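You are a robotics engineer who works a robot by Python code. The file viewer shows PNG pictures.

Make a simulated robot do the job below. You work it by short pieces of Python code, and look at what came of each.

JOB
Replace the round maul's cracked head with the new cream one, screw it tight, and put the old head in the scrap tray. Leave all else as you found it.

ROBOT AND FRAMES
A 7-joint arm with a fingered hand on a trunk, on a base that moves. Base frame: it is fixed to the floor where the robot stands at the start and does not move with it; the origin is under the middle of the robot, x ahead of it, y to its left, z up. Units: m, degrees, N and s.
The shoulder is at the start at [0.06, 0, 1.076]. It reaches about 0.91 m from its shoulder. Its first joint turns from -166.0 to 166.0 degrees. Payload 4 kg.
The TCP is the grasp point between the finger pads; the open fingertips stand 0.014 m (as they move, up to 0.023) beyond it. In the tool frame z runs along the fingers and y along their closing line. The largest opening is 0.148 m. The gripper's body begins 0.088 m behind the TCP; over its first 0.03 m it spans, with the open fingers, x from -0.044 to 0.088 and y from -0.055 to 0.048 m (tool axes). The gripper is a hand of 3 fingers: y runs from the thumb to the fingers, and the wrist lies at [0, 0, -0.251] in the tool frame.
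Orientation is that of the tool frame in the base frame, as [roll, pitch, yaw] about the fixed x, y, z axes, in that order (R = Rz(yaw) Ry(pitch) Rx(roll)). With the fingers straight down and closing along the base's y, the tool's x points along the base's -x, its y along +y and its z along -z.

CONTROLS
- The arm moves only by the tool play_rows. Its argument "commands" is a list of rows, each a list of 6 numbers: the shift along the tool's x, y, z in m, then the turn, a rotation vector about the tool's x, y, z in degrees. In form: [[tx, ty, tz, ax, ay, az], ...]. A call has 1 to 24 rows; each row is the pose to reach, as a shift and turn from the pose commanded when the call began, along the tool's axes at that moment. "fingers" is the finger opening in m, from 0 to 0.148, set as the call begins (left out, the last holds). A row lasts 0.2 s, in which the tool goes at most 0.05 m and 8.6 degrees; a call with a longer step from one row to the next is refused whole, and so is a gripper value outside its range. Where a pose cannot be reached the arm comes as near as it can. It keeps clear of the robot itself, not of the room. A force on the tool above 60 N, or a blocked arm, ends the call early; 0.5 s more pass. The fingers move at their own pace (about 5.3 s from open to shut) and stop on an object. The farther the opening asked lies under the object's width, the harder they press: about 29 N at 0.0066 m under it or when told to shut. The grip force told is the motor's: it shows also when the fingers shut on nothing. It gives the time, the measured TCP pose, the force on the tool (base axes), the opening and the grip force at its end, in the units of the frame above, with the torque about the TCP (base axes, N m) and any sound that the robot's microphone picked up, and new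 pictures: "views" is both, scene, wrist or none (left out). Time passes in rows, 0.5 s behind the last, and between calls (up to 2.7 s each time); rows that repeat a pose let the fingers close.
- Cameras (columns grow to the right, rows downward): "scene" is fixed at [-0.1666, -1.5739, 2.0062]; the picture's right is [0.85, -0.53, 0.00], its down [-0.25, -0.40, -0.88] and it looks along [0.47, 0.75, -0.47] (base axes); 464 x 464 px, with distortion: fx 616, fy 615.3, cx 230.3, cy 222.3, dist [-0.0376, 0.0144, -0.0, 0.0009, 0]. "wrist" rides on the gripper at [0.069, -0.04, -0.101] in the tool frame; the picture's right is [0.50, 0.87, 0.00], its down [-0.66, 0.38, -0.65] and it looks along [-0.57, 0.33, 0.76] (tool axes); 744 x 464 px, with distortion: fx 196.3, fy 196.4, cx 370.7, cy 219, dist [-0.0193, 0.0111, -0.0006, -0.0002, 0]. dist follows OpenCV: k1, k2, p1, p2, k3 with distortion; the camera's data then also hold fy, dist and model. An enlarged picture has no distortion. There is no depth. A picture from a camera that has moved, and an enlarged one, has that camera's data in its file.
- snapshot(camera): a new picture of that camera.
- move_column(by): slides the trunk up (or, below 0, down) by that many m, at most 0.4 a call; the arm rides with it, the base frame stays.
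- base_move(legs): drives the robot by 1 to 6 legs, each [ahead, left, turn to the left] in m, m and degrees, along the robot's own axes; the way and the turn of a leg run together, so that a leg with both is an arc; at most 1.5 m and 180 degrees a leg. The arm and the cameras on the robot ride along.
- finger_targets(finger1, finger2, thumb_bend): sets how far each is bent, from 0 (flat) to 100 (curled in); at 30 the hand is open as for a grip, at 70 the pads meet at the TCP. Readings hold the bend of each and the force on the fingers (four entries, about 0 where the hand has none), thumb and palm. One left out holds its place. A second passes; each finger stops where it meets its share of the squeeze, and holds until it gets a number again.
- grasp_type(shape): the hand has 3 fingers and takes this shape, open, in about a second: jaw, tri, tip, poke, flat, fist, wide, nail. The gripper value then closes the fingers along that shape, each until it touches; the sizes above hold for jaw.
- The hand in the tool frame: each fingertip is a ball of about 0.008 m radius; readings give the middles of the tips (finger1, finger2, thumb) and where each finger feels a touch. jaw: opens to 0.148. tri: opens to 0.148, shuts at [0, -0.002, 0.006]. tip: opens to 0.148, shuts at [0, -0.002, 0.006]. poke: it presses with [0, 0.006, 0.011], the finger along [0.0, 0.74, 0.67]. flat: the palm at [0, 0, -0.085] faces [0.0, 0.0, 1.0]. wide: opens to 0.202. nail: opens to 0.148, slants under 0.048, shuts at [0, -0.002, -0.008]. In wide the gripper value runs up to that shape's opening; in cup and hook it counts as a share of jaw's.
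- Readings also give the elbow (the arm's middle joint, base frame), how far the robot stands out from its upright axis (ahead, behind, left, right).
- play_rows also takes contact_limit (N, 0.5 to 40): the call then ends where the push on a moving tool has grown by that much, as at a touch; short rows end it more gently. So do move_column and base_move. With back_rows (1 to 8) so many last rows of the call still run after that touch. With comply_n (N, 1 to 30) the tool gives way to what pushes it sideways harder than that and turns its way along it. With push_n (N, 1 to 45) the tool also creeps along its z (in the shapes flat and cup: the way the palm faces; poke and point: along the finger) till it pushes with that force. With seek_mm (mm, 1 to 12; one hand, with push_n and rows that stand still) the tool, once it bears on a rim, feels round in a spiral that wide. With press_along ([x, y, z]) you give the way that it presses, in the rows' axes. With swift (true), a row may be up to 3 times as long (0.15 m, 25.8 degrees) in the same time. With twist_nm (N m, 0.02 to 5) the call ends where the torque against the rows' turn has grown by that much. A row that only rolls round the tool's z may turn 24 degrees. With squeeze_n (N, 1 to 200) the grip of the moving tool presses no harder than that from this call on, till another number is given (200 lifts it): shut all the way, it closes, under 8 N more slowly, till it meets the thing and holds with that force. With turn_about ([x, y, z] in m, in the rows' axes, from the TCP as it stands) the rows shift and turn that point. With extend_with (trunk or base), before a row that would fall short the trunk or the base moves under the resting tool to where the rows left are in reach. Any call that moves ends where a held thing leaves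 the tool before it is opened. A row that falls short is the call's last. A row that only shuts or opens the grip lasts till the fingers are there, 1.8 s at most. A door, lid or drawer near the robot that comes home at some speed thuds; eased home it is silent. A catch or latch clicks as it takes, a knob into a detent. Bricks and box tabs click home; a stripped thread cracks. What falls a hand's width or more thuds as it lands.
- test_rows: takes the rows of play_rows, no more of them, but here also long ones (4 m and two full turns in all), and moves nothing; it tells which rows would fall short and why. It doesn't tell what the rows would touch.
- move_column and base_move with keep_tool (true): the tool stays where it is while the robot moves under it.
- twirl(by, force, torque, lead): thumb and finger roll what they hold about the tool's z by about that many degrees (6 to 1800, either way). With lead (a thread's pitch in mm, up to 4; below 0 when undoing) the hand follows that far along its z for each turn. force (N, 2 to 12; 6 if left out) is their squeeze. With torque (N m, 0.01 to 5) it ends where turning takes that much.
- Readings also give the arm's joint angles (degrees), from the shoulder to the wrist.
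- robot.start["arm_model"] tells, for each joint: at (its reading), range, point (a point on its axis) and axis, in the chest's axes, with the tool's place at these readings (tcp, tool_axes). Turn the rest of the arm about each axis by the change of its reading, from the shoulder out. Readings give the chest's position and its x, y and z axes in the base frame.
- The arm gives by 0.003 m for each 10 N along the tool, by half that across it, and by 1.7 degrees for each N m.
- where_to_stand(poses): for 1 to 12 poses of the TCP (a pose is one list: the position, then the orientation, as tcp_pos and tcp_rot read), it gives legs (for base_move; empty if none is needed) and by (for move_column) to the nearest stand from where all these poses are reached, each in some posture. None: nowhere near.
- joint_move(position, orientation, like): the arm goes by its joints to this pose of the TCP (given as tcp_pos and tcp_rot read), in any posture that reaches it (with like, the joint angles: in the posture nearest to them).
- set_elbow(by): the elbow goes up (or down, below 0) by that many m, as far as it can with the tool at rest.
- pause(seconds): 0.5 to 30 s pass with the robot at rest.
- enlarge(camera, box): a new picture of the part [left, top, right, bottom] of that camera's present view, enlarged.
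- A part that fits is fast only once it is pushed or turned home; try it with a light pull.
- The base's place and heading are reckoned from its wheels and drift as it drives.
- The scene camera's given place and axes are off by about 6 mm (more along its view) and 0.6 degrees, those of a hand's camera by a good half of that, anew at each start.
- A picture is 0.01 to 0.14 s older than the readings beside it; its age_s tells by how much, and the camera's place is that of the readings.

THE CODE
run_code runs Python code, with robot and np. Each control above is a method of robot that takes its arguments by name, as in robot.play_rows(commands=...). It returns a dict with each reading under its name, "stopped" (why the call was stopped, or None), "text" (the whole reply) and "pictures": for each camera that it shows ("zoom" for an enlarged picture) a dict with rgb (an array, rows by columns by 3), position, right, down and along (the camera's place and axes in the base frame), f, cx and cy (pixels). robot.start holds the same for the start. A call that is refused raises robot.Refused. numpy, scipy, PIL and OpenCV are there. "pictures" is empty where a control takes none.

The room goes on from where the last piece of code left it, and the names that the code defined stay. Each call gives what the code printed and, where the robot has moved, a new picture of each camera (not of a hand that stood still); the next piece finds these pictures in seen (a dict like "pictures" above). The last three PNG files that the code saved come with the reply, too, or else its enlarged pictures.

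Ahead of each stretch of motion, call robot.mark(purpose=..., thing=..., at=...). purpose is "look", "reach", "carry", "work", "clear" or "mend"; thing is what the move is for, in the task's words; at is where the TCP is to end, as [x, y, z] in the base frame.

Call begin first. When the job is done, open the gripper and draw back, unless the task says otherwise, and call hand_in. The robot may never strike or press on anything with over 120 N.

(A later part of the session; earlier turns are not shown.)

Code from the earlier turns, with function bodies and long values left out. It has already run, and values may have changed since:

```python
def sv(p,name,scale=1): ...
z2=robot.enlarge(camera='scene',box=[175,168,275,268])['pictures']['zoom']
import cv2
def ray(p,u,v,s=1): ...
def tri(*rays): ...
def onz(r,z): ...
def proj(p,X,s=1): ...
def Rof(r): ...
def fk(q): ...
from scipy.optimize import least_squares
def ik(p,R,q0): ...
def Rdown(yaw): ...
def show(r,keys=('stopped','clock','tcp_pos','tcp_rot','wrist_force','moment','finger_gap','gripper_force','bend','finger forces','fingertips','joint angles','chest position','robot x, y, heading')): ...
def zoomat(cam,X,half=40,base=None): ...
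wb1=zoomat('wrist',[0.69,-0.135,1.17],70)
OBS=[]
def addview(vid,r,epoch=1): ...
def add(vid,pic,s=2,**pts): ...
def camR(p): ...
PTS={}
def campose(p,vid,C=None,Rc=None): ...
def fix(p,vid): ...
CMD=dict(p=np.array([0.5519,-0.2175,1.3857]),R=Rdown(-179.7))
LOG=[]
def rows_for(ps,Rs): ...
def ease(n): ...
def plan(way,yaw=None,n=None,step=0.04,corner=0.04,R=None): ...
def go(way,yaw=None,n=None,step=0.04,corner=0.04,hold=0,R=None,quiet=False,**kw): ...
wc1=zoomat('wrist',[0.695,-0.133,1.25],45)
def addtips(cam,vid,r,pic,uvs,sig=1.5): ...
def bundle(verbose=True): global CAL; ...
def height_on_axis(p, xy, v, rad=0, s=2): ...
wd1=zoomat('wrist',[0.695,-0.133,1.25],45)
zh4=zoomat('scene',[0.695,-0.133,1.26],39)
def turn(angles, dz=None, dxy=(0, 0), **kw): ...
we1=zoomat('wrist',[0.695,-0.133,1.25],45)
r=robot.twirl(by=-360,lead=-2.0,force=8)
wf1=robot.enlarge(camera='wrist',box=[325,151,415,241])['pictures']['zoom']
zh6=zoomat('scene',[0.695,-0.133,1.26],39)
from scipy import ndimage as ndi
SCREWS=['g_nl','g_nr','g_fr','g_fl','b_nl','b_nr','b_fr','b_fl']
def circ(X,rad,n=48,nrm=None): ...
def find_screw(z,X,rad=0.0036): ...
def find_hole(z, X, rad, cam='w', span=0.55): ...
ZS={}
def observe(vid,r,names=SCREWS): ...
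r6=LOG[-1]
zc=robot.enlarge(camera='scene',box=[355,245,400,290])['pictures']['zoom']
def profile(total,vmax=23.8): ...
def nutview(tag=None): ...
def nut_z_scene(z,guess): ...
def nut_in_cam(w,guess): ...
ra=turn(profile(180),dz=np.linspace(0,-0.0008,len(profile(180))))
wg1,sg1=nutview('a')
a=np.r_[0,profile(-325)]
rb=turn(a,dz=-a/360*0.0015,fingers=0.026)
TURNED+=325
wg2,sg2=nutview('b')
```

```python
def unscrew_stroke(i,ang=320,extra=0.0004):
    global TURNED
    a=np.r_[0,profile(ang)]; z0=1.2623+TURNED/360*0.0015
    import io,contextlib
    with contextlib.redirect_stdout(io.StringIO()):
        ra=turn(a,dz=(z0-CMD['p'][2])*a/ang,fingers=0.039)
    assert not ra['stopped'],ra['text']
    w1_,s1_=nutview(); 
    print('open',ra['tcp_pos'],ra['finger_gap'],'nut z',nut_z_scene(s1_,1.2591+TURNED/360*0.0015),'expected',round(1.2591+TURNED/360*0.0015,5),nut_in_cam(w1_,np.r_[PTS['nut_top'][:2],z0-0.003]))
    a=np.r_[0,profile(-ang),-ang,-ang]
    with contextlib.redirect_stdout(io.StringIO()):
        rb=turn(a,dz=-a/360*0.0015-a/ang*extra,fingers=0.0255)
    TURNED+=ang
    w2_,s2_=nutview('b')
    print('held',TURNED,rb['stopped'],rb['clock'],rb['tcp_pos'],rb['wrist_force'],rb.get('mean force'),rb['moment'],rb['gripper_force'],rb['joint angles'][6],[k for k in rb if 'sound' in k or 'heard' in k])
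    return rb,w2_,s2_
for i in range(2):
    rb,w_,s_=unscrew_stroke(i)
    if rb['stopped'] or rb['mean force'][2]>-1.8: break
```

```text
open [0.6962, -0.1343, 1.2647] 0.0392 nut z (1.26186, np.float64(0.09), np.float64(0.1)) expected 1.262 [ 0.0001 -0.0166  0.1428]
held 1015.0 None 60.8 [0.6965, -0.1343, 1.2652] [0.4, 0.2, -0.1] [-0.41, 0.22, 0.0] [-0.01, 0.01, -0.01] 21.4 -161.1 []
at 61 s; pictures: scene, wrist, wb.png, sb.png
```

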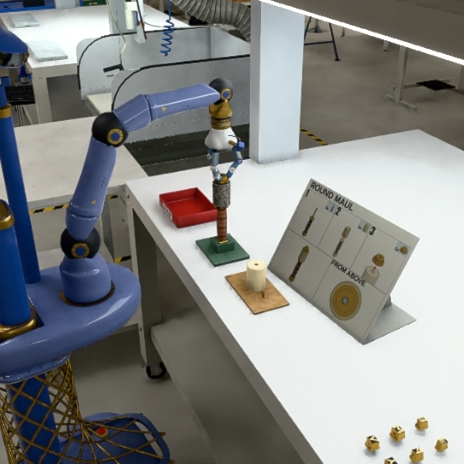

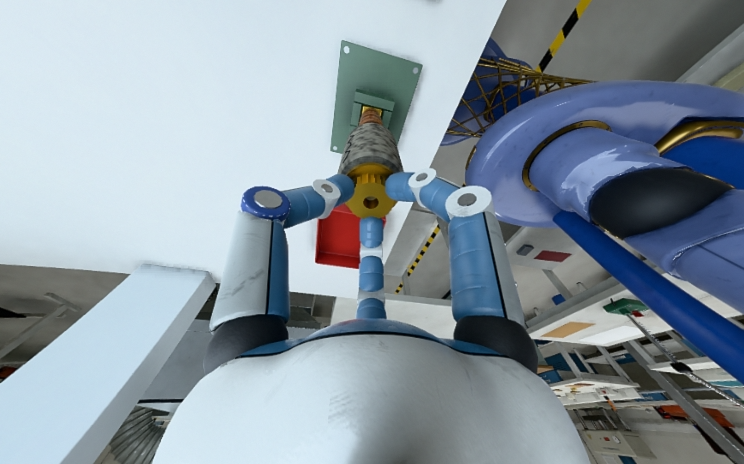

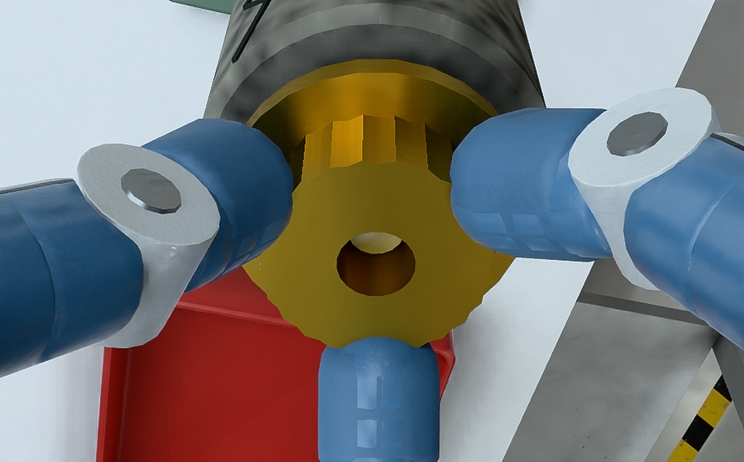

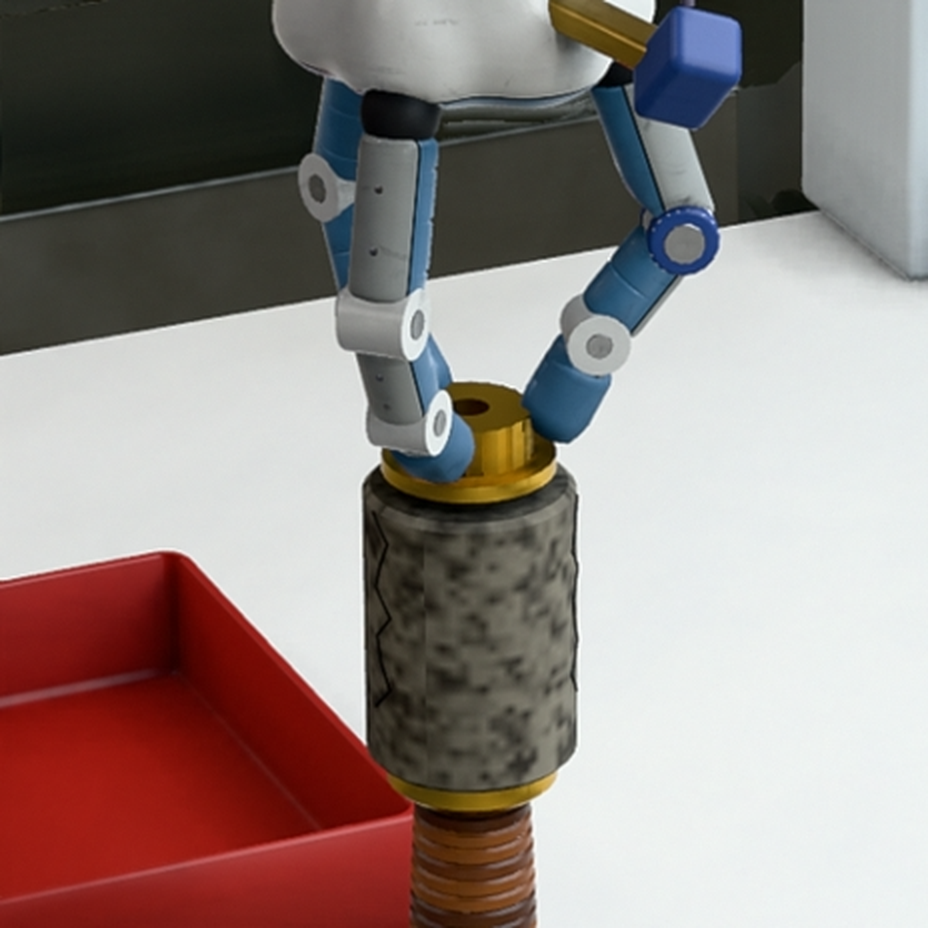

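```python
import io,contextlib
def quiet(f,*a,**k):
    with contextlib.redirect_stdout(io.StringIO()): return f(*a,**k)
def unscrew_stroke(ang=320,extra=0.0016):
    global TURNED
    a=np.r_[0,profile(ang)]; z0=1.2623+TURNED/360*0.0015
    ra=quiet(turn,a,dz=(z0-CMD['p'][2])*a/ang,fingers=0.039)
    assert not ra['stopped'],ra['text']
    w1_,s1_=nutview('a'); 
    print('open',ra['tcp_pos'],CMD['p'],ra['finger_gap'],'nut z',nut_z_scene(s1_,1.2591+TURNED/360*0.0015),'expected',round(1.2591+TURNED/360*0.0015,5))
    a=np.r_[0,profile(-ang),-ang,-ang]
    rb=quiet(turn,a,dz=-a/360*0.0015+(a/ang)**2*extra,fingers=0.0255)
    TURNED+=ang
    w2_,s2_=nutview('b')
    print('held',TURNED,rb['stopped'],rb['clock'],rb['tcp_pos'],CMD['p'],rb['wrist_force'],rb.get('mean force'),rb['moment'],rb['gripper_force'],rb['joint angles'][6],[k for k in rb if 'sound' in k or 'heard' in k])
    return rb,w2_,s2_
rb,w_,s_=unscrew_stroke()
```

```text
open [0.6969, -0.1344, 1.2664] [ 0.6969 -0.1344  1.2665] 0.0405 nut z (1.26327, np.float64(0.19), np.float64(0.09)) expected 1.26333
held 1335.0 None 69.8 [0.6977, -0.1351, 1.2677] [ 0.6969 -0.1344  1.2695] [-0.9, 0.2, -2.9] [-0.3, -0.09, -2.87] [0.01, 0.0, -0.03] 21.0 -160.8 []
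at 70 s; pictures: scene, wrist, sa.png, wb.png, sb.png
```

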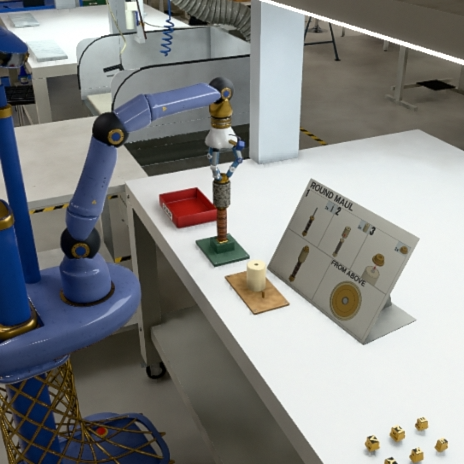

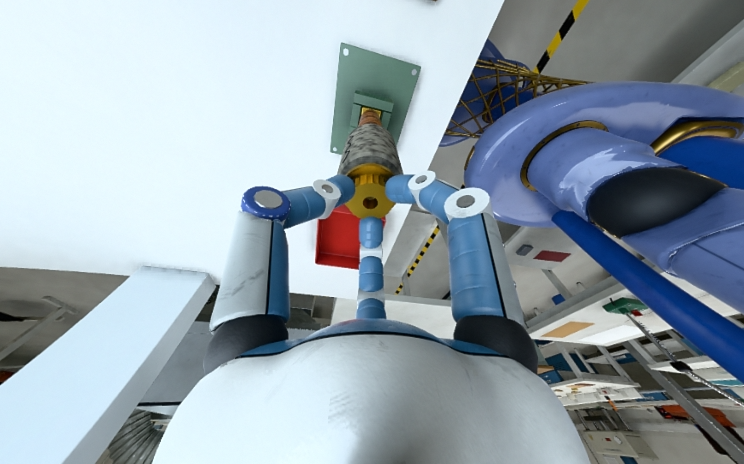

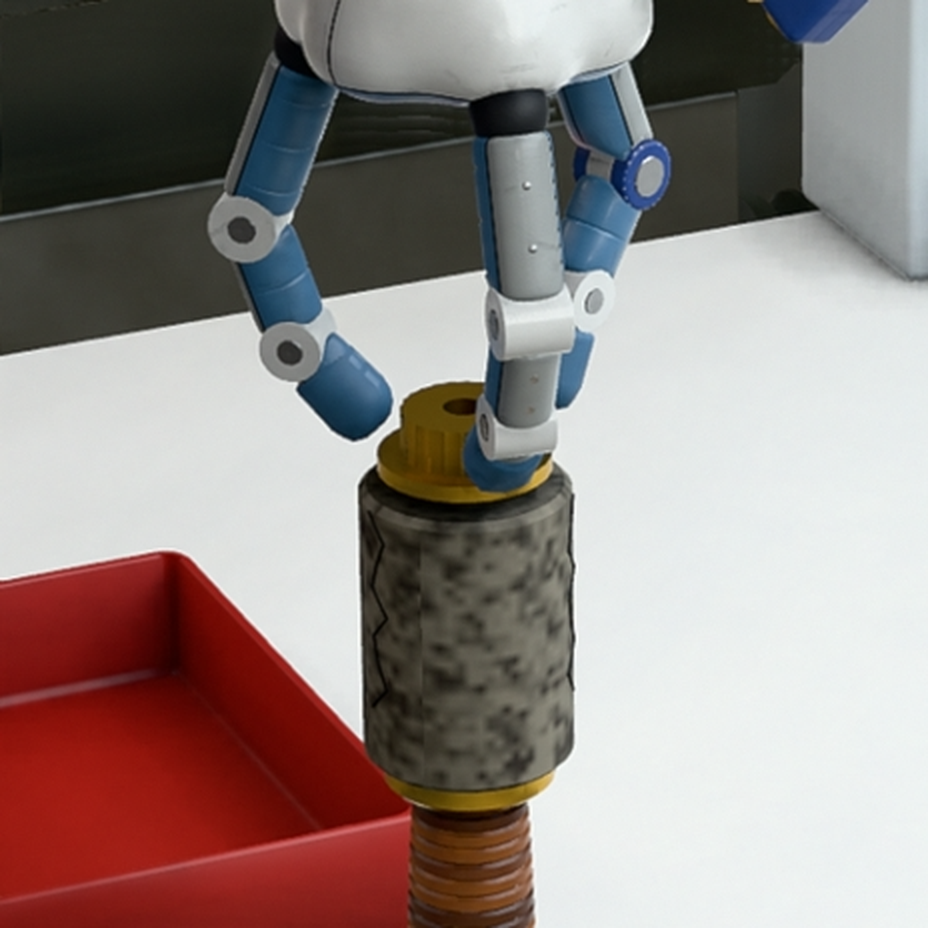

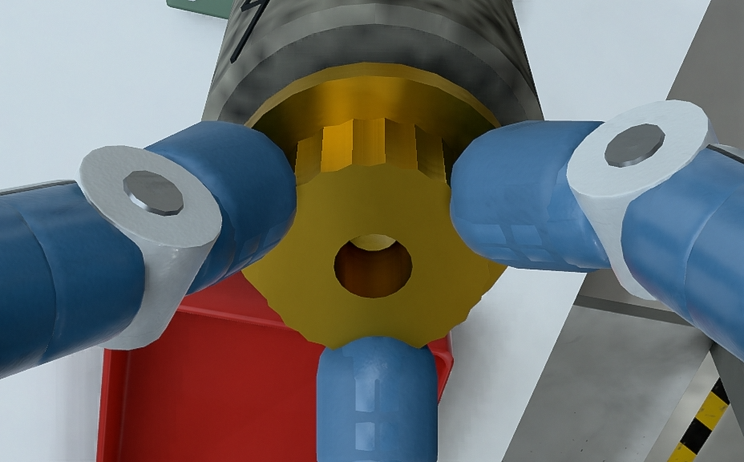

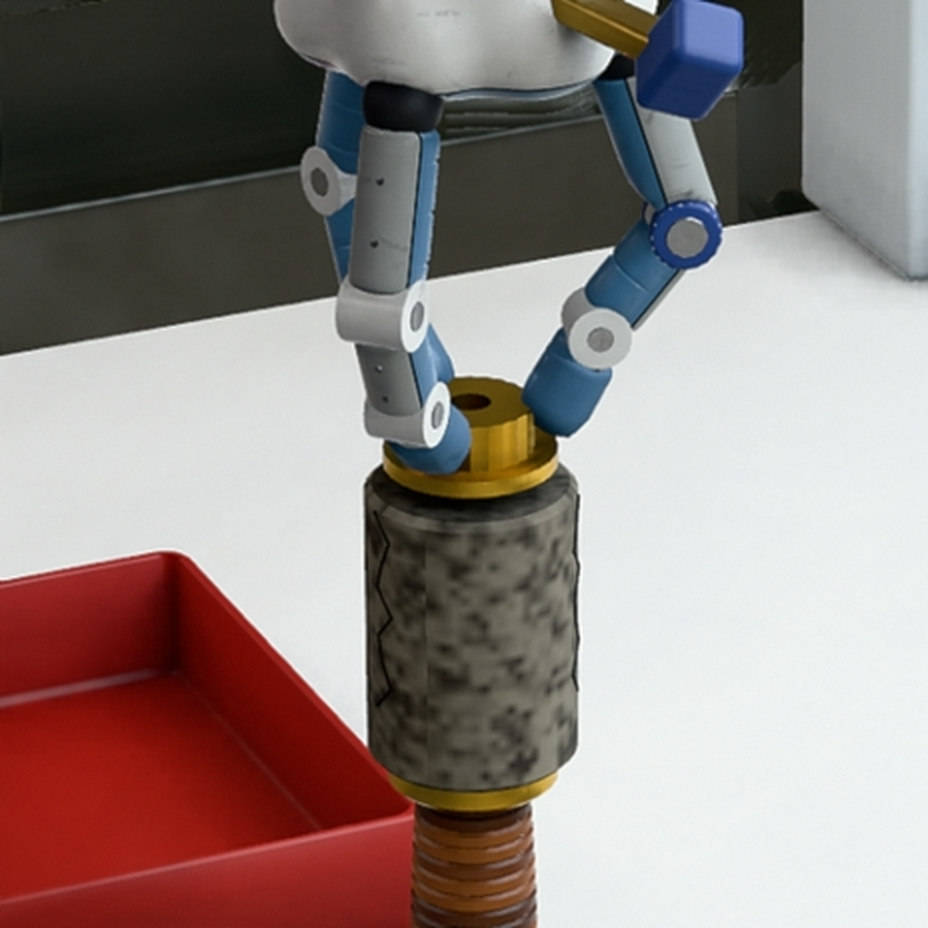

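```python
for i in range(3):
    rb,w_,s_=unscrew_stroke(extra=0.002)
    if rb['stopped'] or rb['mean force'][2]>-1.9: break
```

```text
open [0.6976, -0.1342, 1.269] [ 0.6969 -0.1344  1.2679] 0.0389 nut z (1.26457, np.float64(0.07), np.float64(0.08)) expected 1.26466
held 1655.0 None 78.8 [0.6963, -0.135, 1.2703] [ 0.6969 -0.1344  1.2712] [-0.1, -0.7, -1.7] [0.17, -0.15, -0.99] [-0.01, -0.02, 0.01] 23.9 -161.0 []
at 79 s; pictures: scene, wrist, sa.png, wb.png, sb.png
```

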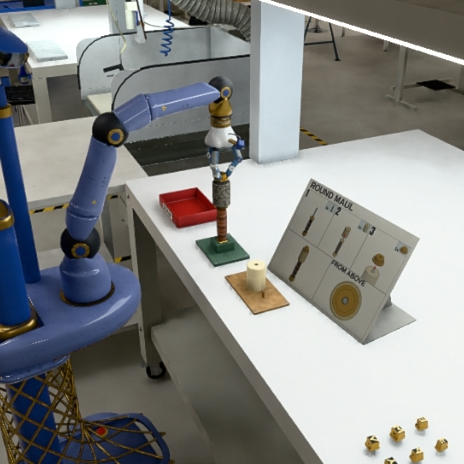

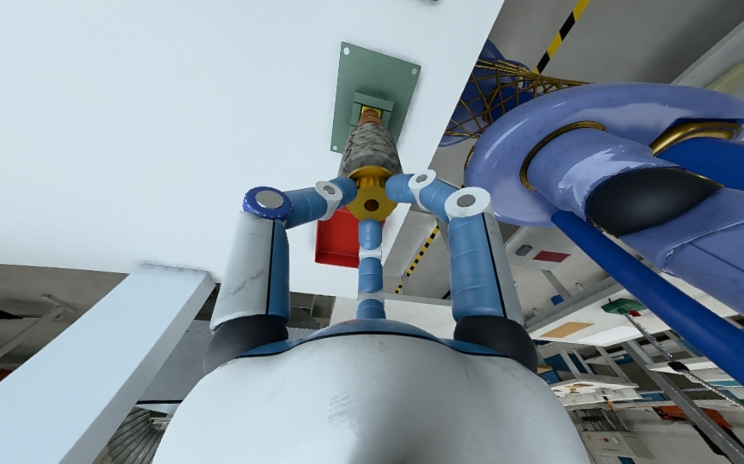

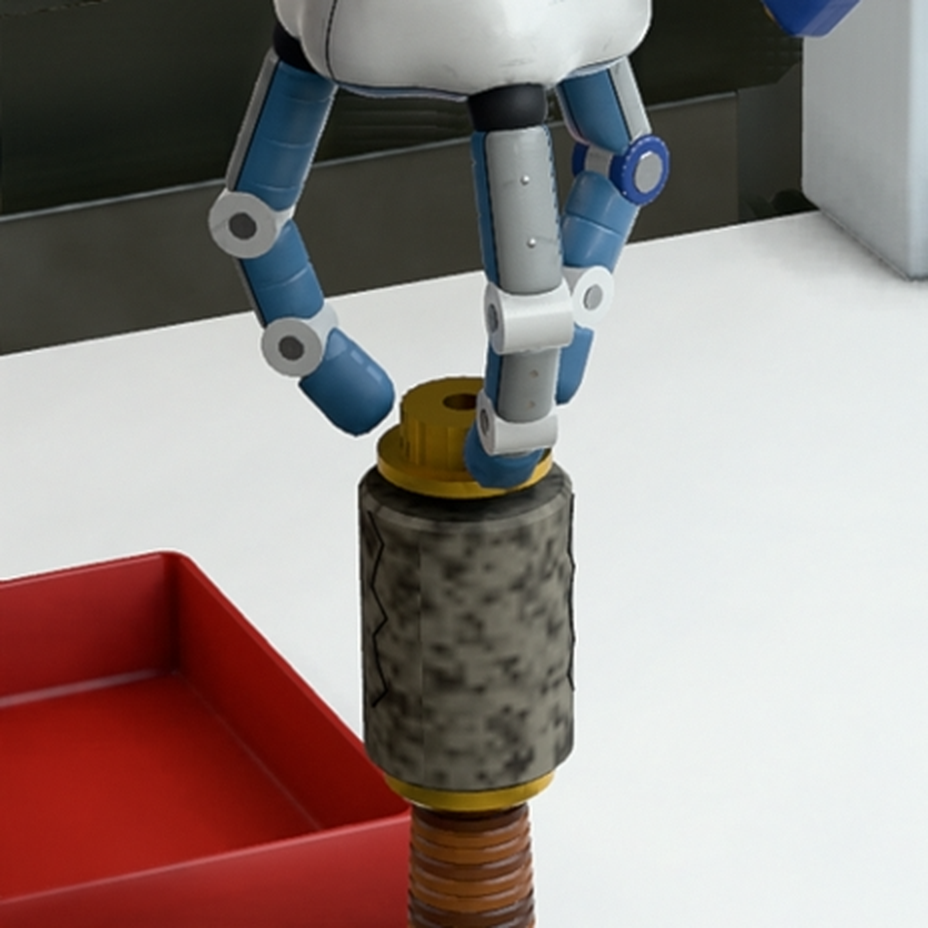

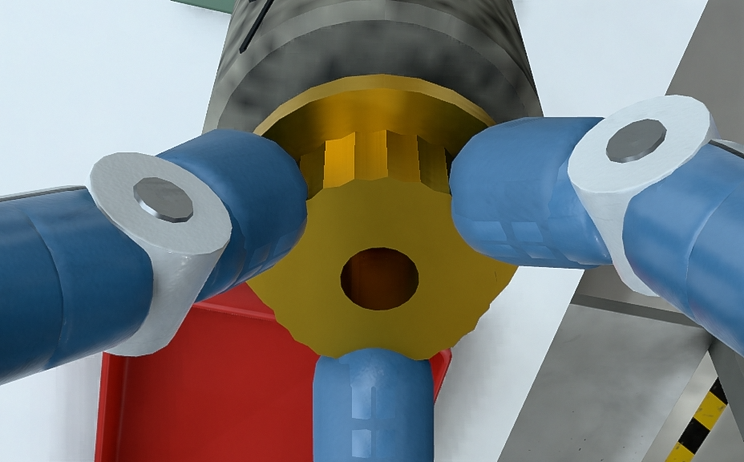

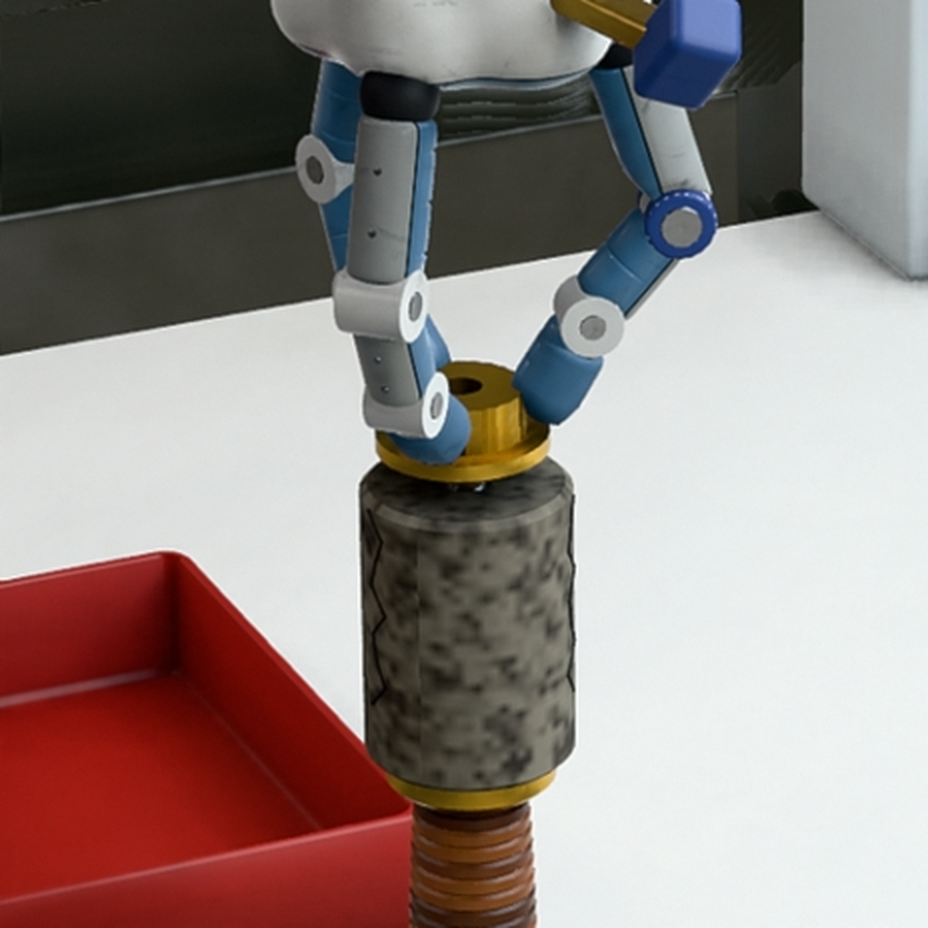

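```python
observe('v9',rb); print(rb['fingertips'])
NUTP=np.array([0.597,-0.236])
robot.mark(purpose='carry',thing="the maul's nut",at=[NUTP[0],NUTP[1],1.018])
r=go([[0.6969,-0.1344,1.305],[NUTP[0],NUTP[1],1.28],[NUTP[0],NUTP[1],1.028]],yaw=180,corner=0.05,n=18)
w=robot.enlarge(camera='wrist',box=[325,151,415,241])['pictures']['zoom']; sv(w,'wa.png'); z=zoomat('scene',[NUTP[0],NUTP[1],1.03],39); sv(z,'sa.png',2)
zrod=zoomat('scene',[0.695,-0.133,1.26],39); sv(zrod,'sb.png',2)
```

```text
v9 [('g_nr', np.float64(1.07)), ('g_fr', np.float64(1.07)), ('g_fl', np.float64(1.06))]
[[0.018, 0.0095, 0.0043], [-0.0176, 0.0107, 0.0035], [0.0001, -0.0187, 0.0036]]
clock: 82.8
tcp_pos: [0.5964, -0.237, 1.0274]
tcp_rot: [179.8, 0.1, -180.0]
wrist_force: [0.0, 0.8, -1.8]
moment: [0.0, -0.01, -0.02]
finger_gap: 0.0305
gripper_force: 22.0
shape: tip
bend: [64.0, 63.0, 62.0]
finger forces: [21.2, 21.6, 0.0, 0.0, 14.7, 0.0]
fingertips: [[0.018, 0.0095, 0.0043], [-0.0174, 0.0111, 0.0043], [0.0001, -0.0187, 0.0036]]
touch: [[0.0123, 0.0104, 0.0053], [-0.0138, 0.0095, 0.0042], [-0.0006, -0.0137, 0.0043]]
joint angles: [29.4, 10.6, 2.3, 119.7, -0.3, 49.7, -116.7]
elbow: [0.353, -0.1147, 1.4595]
joints allow a turn about the tool's z of: [300.0, -60.0]
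trunk travel left (down, up): [-0.571, 0.019]
robot x, y, heading: [0.2087, -0.0676, 0.3]
stands out: [0.447, 0.352, 0.314, 0.314]
chest position: [0.2081, -0.0691, 1.1341]
chest axes: [[1.0, 0.0055, 0.0], [-0.0055, 1.0, -0.0001], [0.0, 0.0001, 1.0]]
cmd [ 0.597 -0.236  1.028]
at 83 s; pictures: scene, wrist, wa.png, sa.png, sb.png
```

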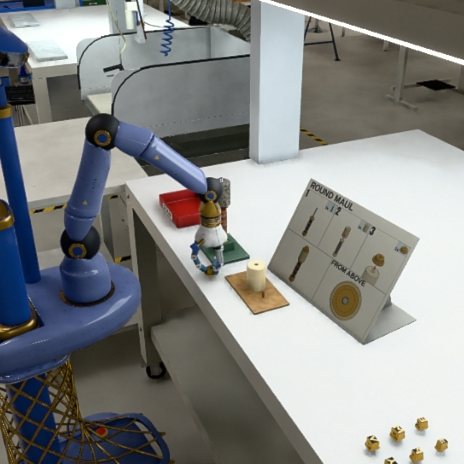

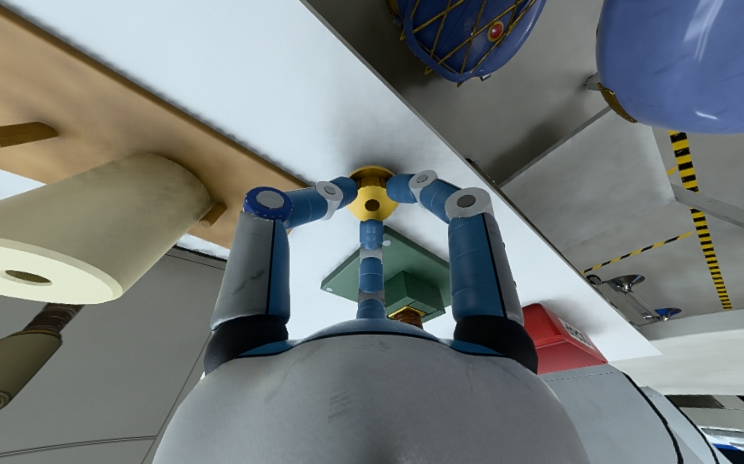

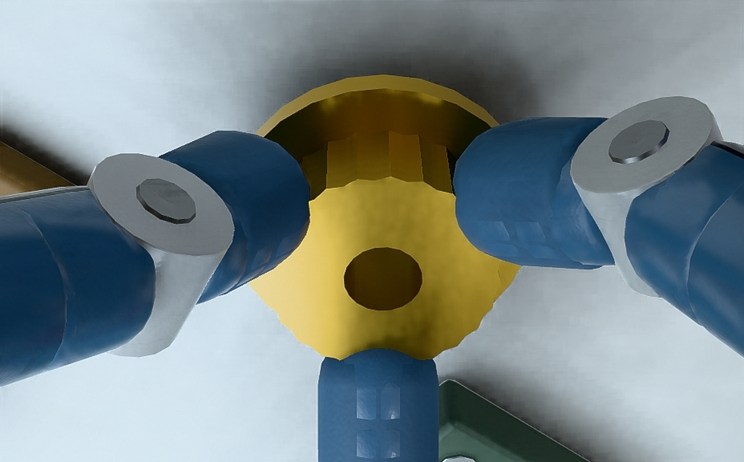

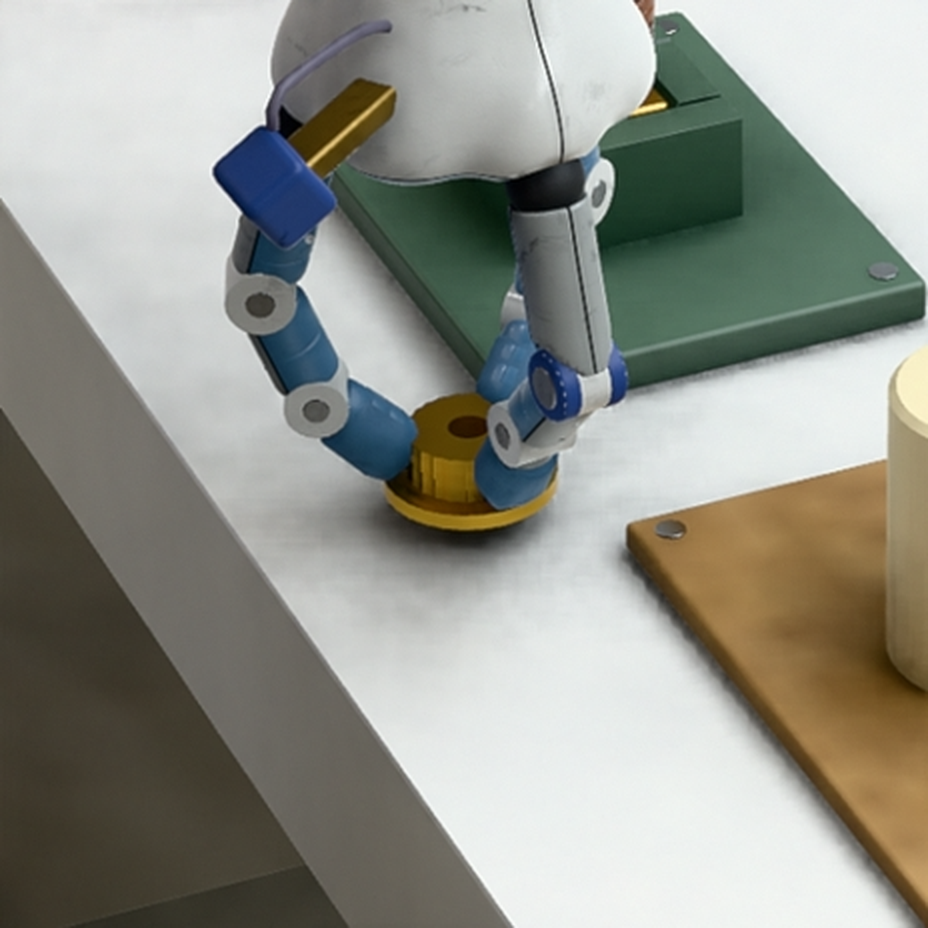

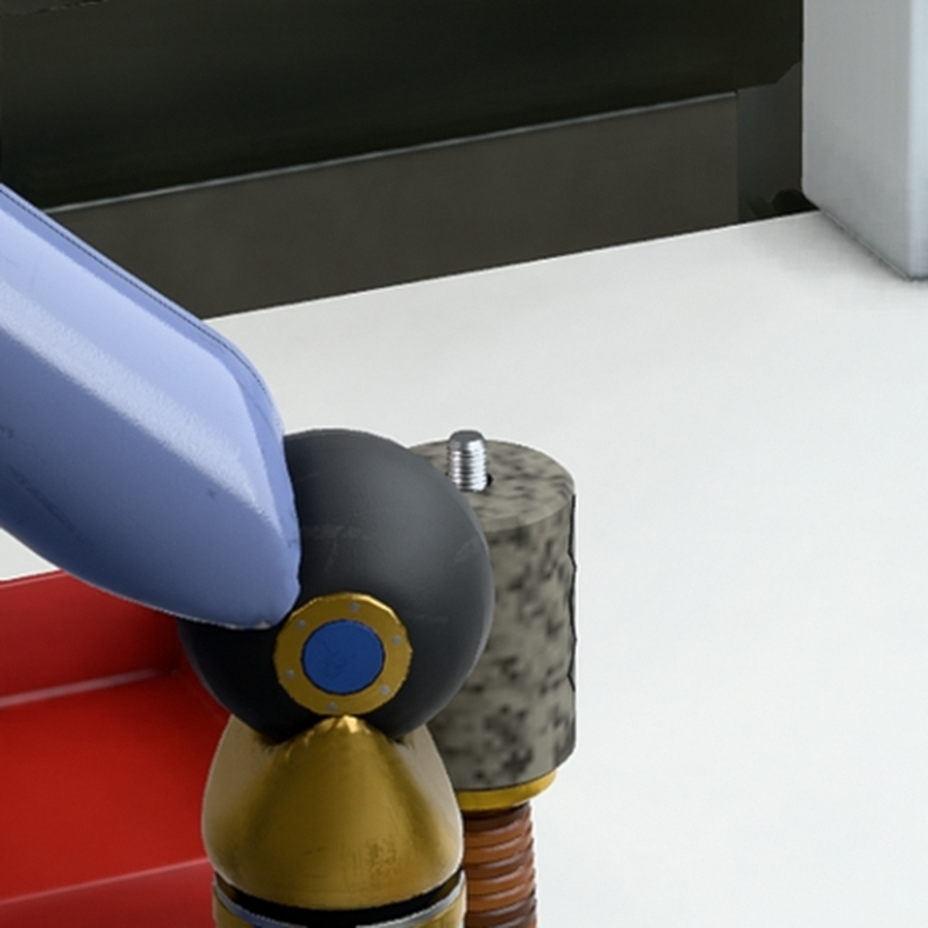

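```python
r=go([[NUTP[0],NUTP[1],1.0150]],n=5,contact_limit=3)
if r['stopped'] or r['wrist_force'][2]>0:
    robot.mark(purpose='clear',thing="the maul's nut",at=[NUTP[0],NUTP[1],1.02])
    r=go([CMD['p']],n=1,fingers=0.046)
    observe('v10',r); r10=r
wn=robot.enlarge(camera='wrist',box=[325,151,415,241])['pictures']['zoom']; sv(wn,'wa.png'); zn=zoomat('scene',[NUTP[0],NUTP[1],1.03],39); sv(zn,'sa.png',2)
wnew=zoomat('wrist',PTS['new_top'],40); sv(wnew,'wb.png',2)
```

```text
clock: 84.3
tcp_pos: [0.598, -0.2344, 1.0185]
tcp_rot: [179.8, 0.1, -180.0]
wrist_force: [-0.2, -0.4, -0.6]
moment: [0.01, -0.01, 0.03]
finger_gap: 0.0307
gripper_force: 22.9
shape: tip
bend: [64.0, 63.0, 62.0]
finger forces: [22.1, 22.8, 0.1, 0.1, 14.5, 0.0]
fingertips: [[0.018, 0.0108, 0.0051], [-0.0174, 0.0111, 0.0043], [0.0001, -0.0187, 0.0036]]
touch: [[0.0128, 0.0099, 0.0049], [-0.0142, 0.0089, 0.004], [-0.0001, -0.0134, 0.0038]]
joint angles: [29.4, 11.6, 2.3, 120.3, -0.3, 48.1, -116.7]
elbow: [0.3613, -0.1179, 1.4606]
joints allow a turn about the tool's z of: [350.0, -60.0]
trunk travel left (down, up): [-0.571, 0.019]
robot x, y, heading: [0.2087, -0.0676, 0.3]
stands out: [0.448, 0.352, 0.313, 0.314]
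chest position: [0.2082, -0.0691, 1.1341]
chest axes: [[1.0, 0.0055, -0.0001], [-0.0055, 1.0, 0.0], [0.0001, 0.0, 1.0]]
stopped in row 5: the force on the tool changed by as much as was asked; the commanded pose now lies on the row's line, as far along as the tool got
cmd [ 0.598  -0.2344  1.0185]
clock: 85.6
tcp_pos: [0.5961, -0.2355, 1.0195]
tcp_rot: [179.8, 0.1, -180.0]
wrist_force: [-0.1, -0.5, 0.6]
mean force: [0.29, -0.15, -0.04]
moment: [0.0, 0.01, 0.0]
finger_gap: 0.0469
gripper_force: 0.0
shape: tip
bend: [58.0, 58.0, 57.0]
finger forces: [0.1, 0.1, 0.1, 0.0, 0.0, 0.0]
fingertips: [[0.0265, 0.0148, 0.0052], [-0.0269, 0.0145, 0.0058], [0.0001, -0.0302, 0.0055]]
joint angles: [29.4, 11.4, 2.3, 120.5, -0.3, 48.0, -116.7]
elbow: [0.3613, -0.1179, 1.4606]
joints allow a turn about the tool's z of: [350.0, -60.0]
trunk travel left (down, up): [-0.571, 0.019]
robot x, y, heading: [0.2087, -0.0675, 0.3]
stands out: [0.452, 0.352, 0.313, 0.314]
chest position: [0.2081, -0.0691, 1.1341]
chest axes: [[1.0, 0.0055, 0.0], [-0.0055, 1.0, 0.0], [0.0, 0.0, 1.0]]
cmd [ 0.598  -0.2344  1.0185]
v10 [('g_nr', np.float64(1.12)), ('g_fr', np.float64(1.13))]
at 86 s; pictures: scene, wrist, wa.png, sa.png, wb.png
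```

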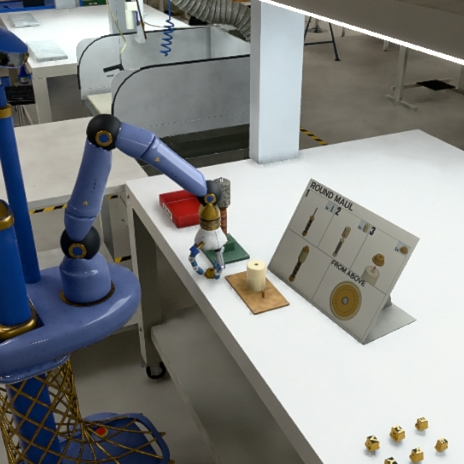

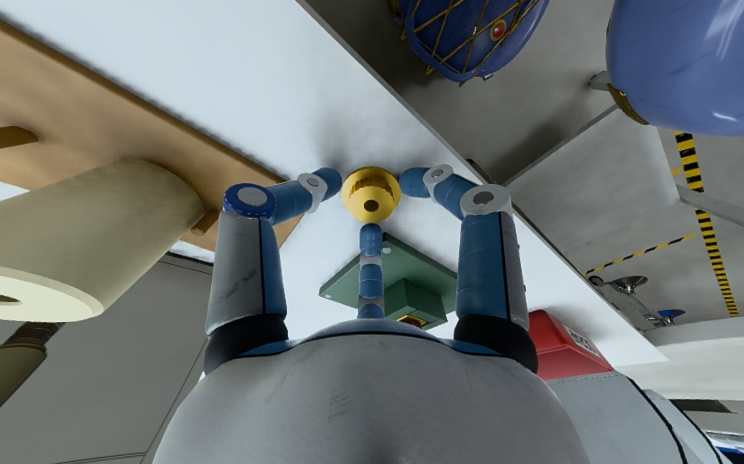

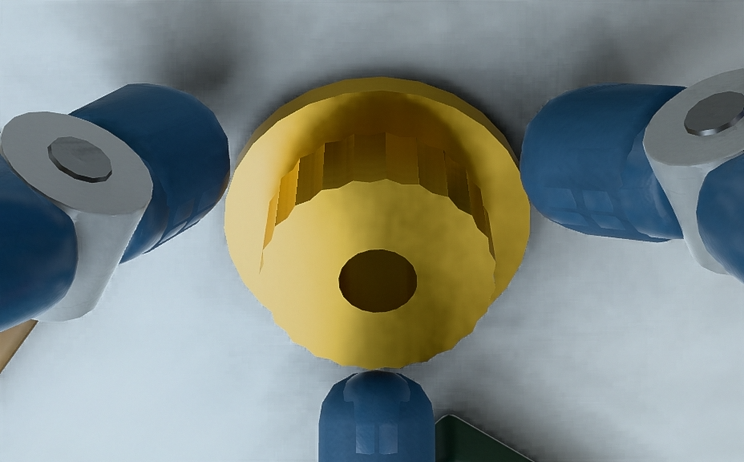

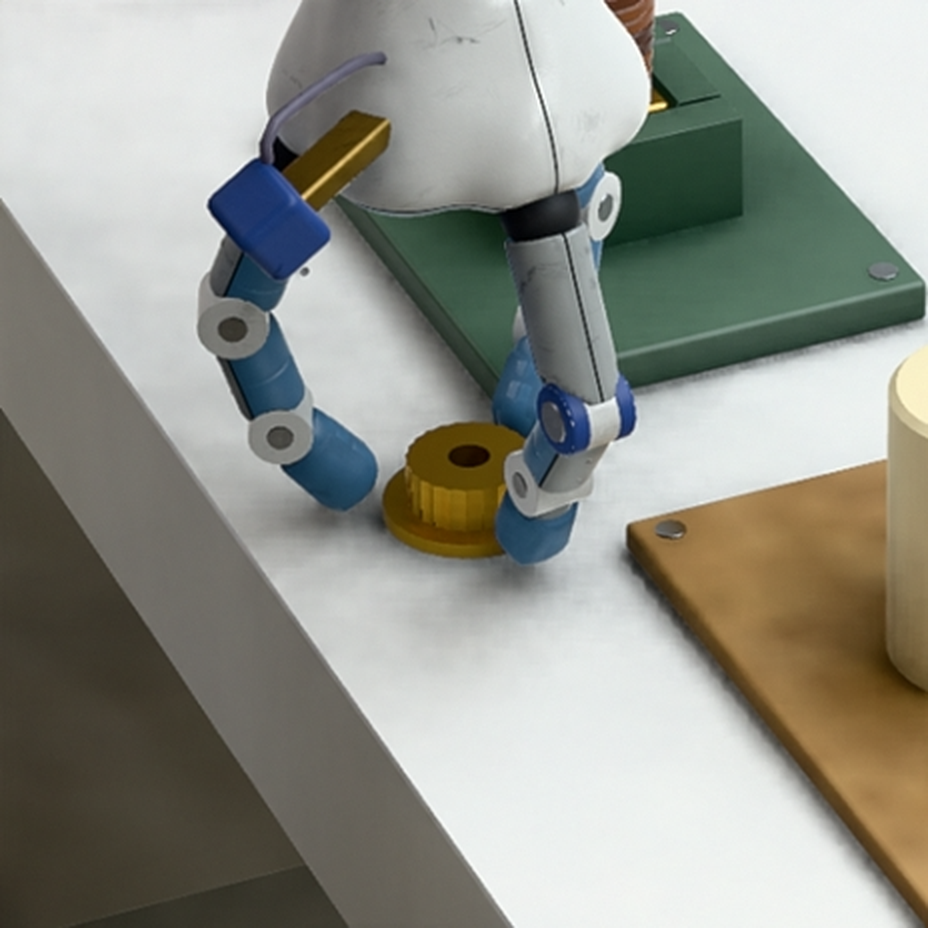

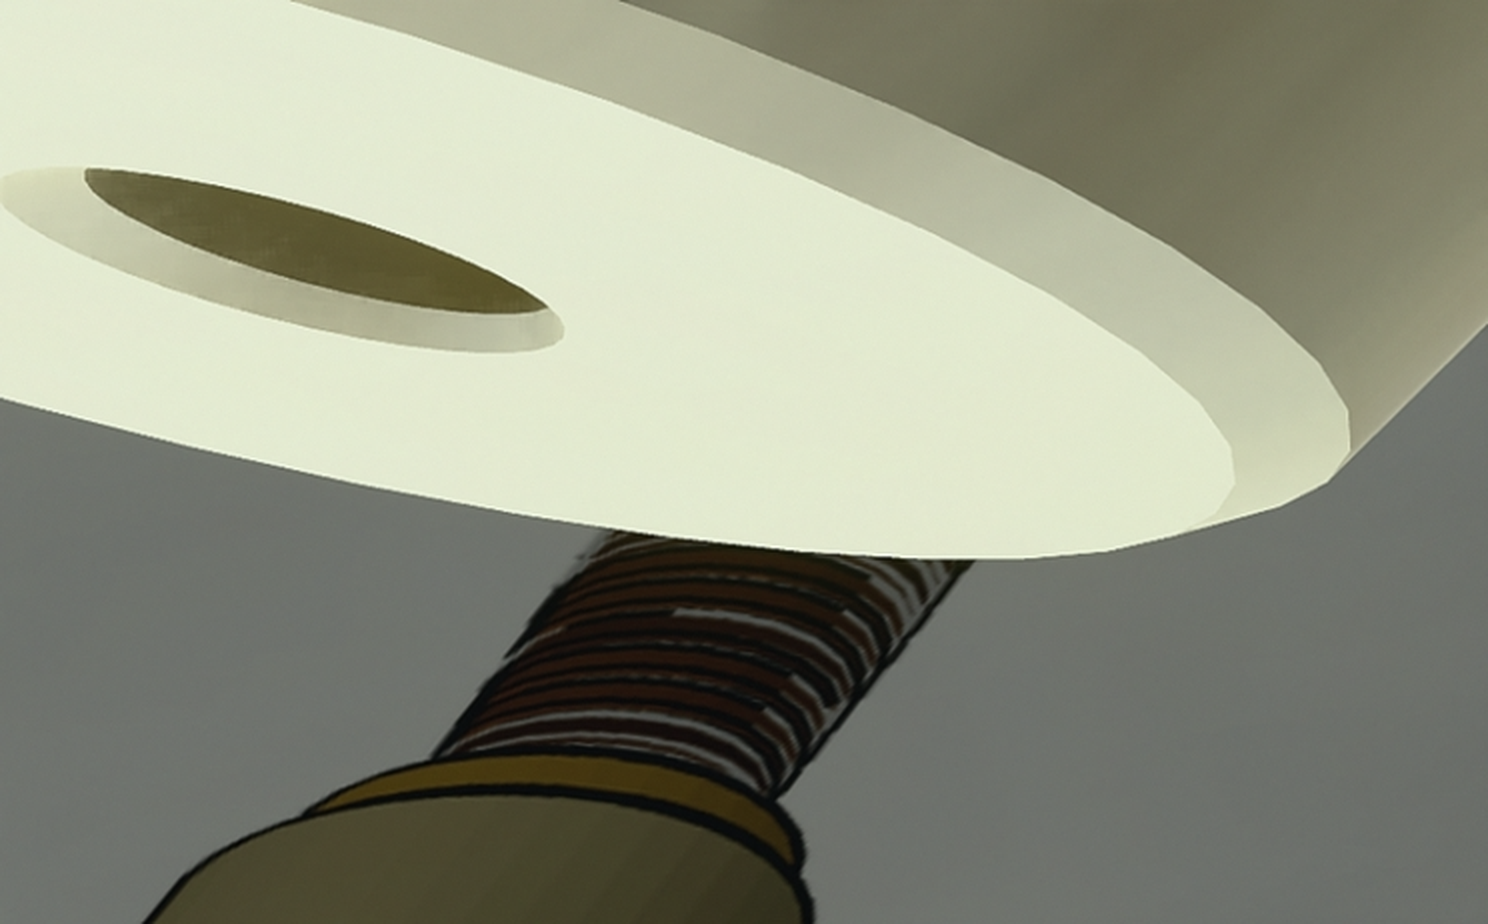

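```python
CMD['p']=np.array([NUTP[0],NUTP[1],1.019]); CMD['R']=Rdown(180)
def go(way,yaw=None,n=None,step=0.04,corner=0.04,hold=0,R=None,pre=0,**kw):
    ps,Rs=plan(way,yaw,n,step,corner,R); ps=[CMD['p']]*pre+ps+[ps[-1]]*hold; Rs=[CMD['R']]*pre+Rs+[Rs[-1]]*hold
    r=robot.play_rows(commands=rows_for(ps,Rs),**kw); m=np.array(r['tcp_pos'])
    if r['stopped']:
        best=None; P=[CMD['p']]+ps
        for i in range(len(ps)):
            d=P[i+1]-P[i]; t=np.clip((m-P[i])@d/(d@d+1e-12),0,1); q=P[i]+t*d
            if best is None or np.linalg.norm(q-m)<best[0]: best=(np.linalg.norm(q-m),q,Rs[i])
        CMD['p'],CMD['R']=best[1],best[2]
    else: CMD['p']=ps[-1].copy(); CMD['R']=Rs[-1]
    if 'push_n' in kw: CMD['p'][2]=m[2]
    LOG.append(r); print(r['text']); print('cmd',CMD['p']); return r
f=find_hole(wn,[0.5965,-0.236,1.017],0.00525); print(f); OBS.append(('v10',wn,'nut_park',*f[0]))
f=find_hole(zn,onz(ray(fix(zn,'S'),469,456,2),1.017),0.00525,'S',0.7); print(f); OBS.append(('S',zn,'nut_park',*f[0]))
f=find_hole(wf1,np.r_[PTS['nut_top'][:2],1.2606],0.00525); OBS.append(('v6',wf1,'nut_1t',*f[0]))
f=find_hole(wg1,np.r_[PTS['nut_top'][:2],1.2606],0.00525); print(f); OBS.append(('v7',wg1,'nut_1t',*f[0]))
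f=find_hole(zh6,PTS['nut_top'],0.0053,'S',0.7); OBS.append(('S',zh6,'nut_1t',*f[0]))
s=bundle()
for a,b in [((z2,22,459),(wb1,1222,400)),((z2,200,180),(wb1,1230,760))]: print(tri(ray(fix(a[0],'S'),*a[1:],2),ray(fix(b[0],'v2'),*b[1:],2)))
TC=np.array([onz(ray(fix(wb1,'v2'),*uv,2),1.05) for uv in [(1222,400),(1477,605),(1230,760),(975,600)]]); print(TC,TC.mean(0))
AX=np.array([0.6967,-0.1344])
robot.mark(purpose='reach',thing='the cracked head',at=[AX[0],AX[1],1.223])
r=go([[NUTP[0],NUTP[1],1.315],[AX[0],AX[1],1.315],[AX[0],AX[1],1.223]],yaw=120,corner=0.045,n=19,fingers=0.074)
observe('v11',r); r11=r
wo=robot.enlarge(camera='wrist',box=[300,130,440,280])['pictures']['zoom']; sv(wo,'wa.png',2); zo=zoomat('scene',[0.695,-0.133,1.26],39); sv(zo,'sa.png',2)
```

```text
(array([377.4715, 281.3092]), np.float64(0.005287974464613433), np.float64(0.033707004074953924), array([ 0.5991, -0.235 ,  1.017 ]))
(array([234.0964, 227.5733]), np.float64(0.005202285112895355), np.float64(0.004326041441686697), array([ 0.5983, -0.2349,  1.017 ]))
(array([378.7991, 275.9204]), np.float64(0.005294583876133817), np.float64(0.02956619954756377), array([ 0.6953, -0.1322,  1.2606]))
rms px 0.2451628988104997 max 1.082645766554549
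tips [ 0.2 -1.2  0.1 -0.4 -0.  -0.9  0.4 -0.4 -0.   0.4 -0.3 -0.5  0.4 -0.8  0.2 -1.   0.2  2.1 -0.4 -1.   1.2  1.1 -1.9 -0.2  2.1  0.6]
w [-0.0003  0.0044 -0.0049  0.0048  0.0026  0.0012] [0.0003 0.0003 0.0004 0.0006 0.0014 0.0016]
s [ 0.0027  0.0024  0.007  -0.0055 -0.0015  0.0065] [0.0033 0.0017 0.0027 0.001  0.0018 0.0011]
o [-0.0012 -0.001   0.0011] [0.0007 0.001  0.0012]
v0 [ 0.0001 -0.0001  0.0002 -0.0004 -0.0015  0.0005]
v1 [-0.0001  0.0001 -0.0002  0.0005  0.001  -0.0004]
v2 [ 0.0004 -0.0001  0.0001  0.0002 -0.0007 -0.0007]
v3 [-0.0007 -0.0005 -0.0002  0.0006  0.0004 -0.0026]
v4 [-0.0006  0.0015  0.0007 -0.0005 -0.0003 -0.001 ]
v6 [ 0.0009 -0.0006  0.0002  0.0004 -0.0009 -0.0005]
v7 [ 0.0005  0.     -0.0007  0.0009 -0.001   0.0055]
v8 [-0.0003 -0.      0.0002  0.0002  0.0006 -0.001 ]
v9 [ 0.0001 -0.0008 -0.0002 -0.0019 -0.0001 -0.0007]
v10 [-0.0003  0.0006 -0.0001  0.0002  0.0002  0.001 ]
b_fl [ 0.7198 -0.2924  1.0096] [0.0004 0.0003 0.0006]
b_fr [ 0.6942 -0.4723  1.0095] [0.0007 0.0005 0.0006]
b_nl [ 0.6287 -0.2793  1.0096] [0.0004 0.0003 0.0006]
b_nr [ 0.6032 -0.4594  1.0095] [0.0007 0.0005 0.0006]
g_fl [ 0.7568 -0.0703  1.0135] [0.0003 0.0003 0.0006]
g_fr [ 0.7366 -0.2109  1.0138] [0.0003 0.0003 0.0006]
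g_nl [ 0.6557 -0.0561  1.0137] [0.0003 0.0003 0.0006]
g_nr [ 0.6356 -0.1965  1.0137] [0.0003 0.0003 0.0006]
new_top [ 0.6685 -0.3657  1.0838] [0.0005 0.0004 0.0005]
nut_1t [ 0.6958 -0.1334  1.2606] [0.0002 0.0002 0.0004]
nut_park [ 0.598  -0.2342  1.0171] [0.0004 0.0004 0.0006]
nut_top [ 0.6959 -0.1337  1.2592] [0.0002 0.0003 0.0004]
peg [ 0.6553 -0.4206  1.0303] [0.0006 0.0005 0.0006]
peg2 [ 0.668  -0.3318  1.0303] [0.0005 0.0004 0.0006]
green centre [ 0.6962 -0.1335  1.0137] board centre [ 0.6615 -0.3759  1.0095]
(array([0.6457, 0.0711, 1.0451]), [np.float64(9.848049888528675e-05), np.float64(9.848049888521628e-05)])
(array([0.8108, 0.2342, 1.0507]), [np.float64(0.00040429195517451325), np.float64(0.00040429195517429056)])
[[0.6438 0.0675 1.05  ]
 [0.6697 0.2551 1.05  ]
 [0.8118 0.235  1.05  ]
 [0.7862 0.0478 1.05  ]] [0.7279 0.1514 1.05  ]
clock: 89.9
tcp_pos: [0.6973, -0.1338, 1.2231]
tcp_rot: [-179.9, -0.1, 120.1]
wrist_force: [-0.1, -0.5, 0.9]
moment: [-0.01, 0.01, -0.03]
finger_gap: 0.0738
gripper_force: 0.1
shape: tip
bend: [50.0, 50.0, 50.0]
finger forces: [0.0, 0.0, 0.0, 0.0, 0.0, 0.0]
fingertips: [[0.0386, 0.0222, 0.0065], [-0.0394, 0.022, 0.0062], [0.0002, -0.0453, 0.0055]]
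joint angles: [13.1, 12.6, 5.1, 81.0, -1.1, 86.7, -37.8]
elbow: [0.3749, -0.0919, 1.4591]
joints allow a turn about the tool's z of: [210.0, -140.0]
trunk travel left (down, up): [-0.571, 0.019]
robot x, y, heading: [0.2087, -0.0675, 0.3]
stands out: [0.558, 0.352, 0.314, 0.314]
chest position: [0.2081, -0.069, 1.1341]
chest axes: [[1.0, 0.0055, 0.0], [-0.0055, 1.0, -0.0001], [0.0, 0.0001, 1.0]]
cmd [ 0.6967 -0.1344  1.223 ]
v11 [('g_nl', np.float64(1.09)), ('g_nr', np.float64(1.08)), ('g_fl', np.float64(1.11)), ('b_nl', np.float64(0.94)), ('b_nr', np.float64(1.15))]
at 90 s; pictures: scene, wrist, wa.png, sa.png
```

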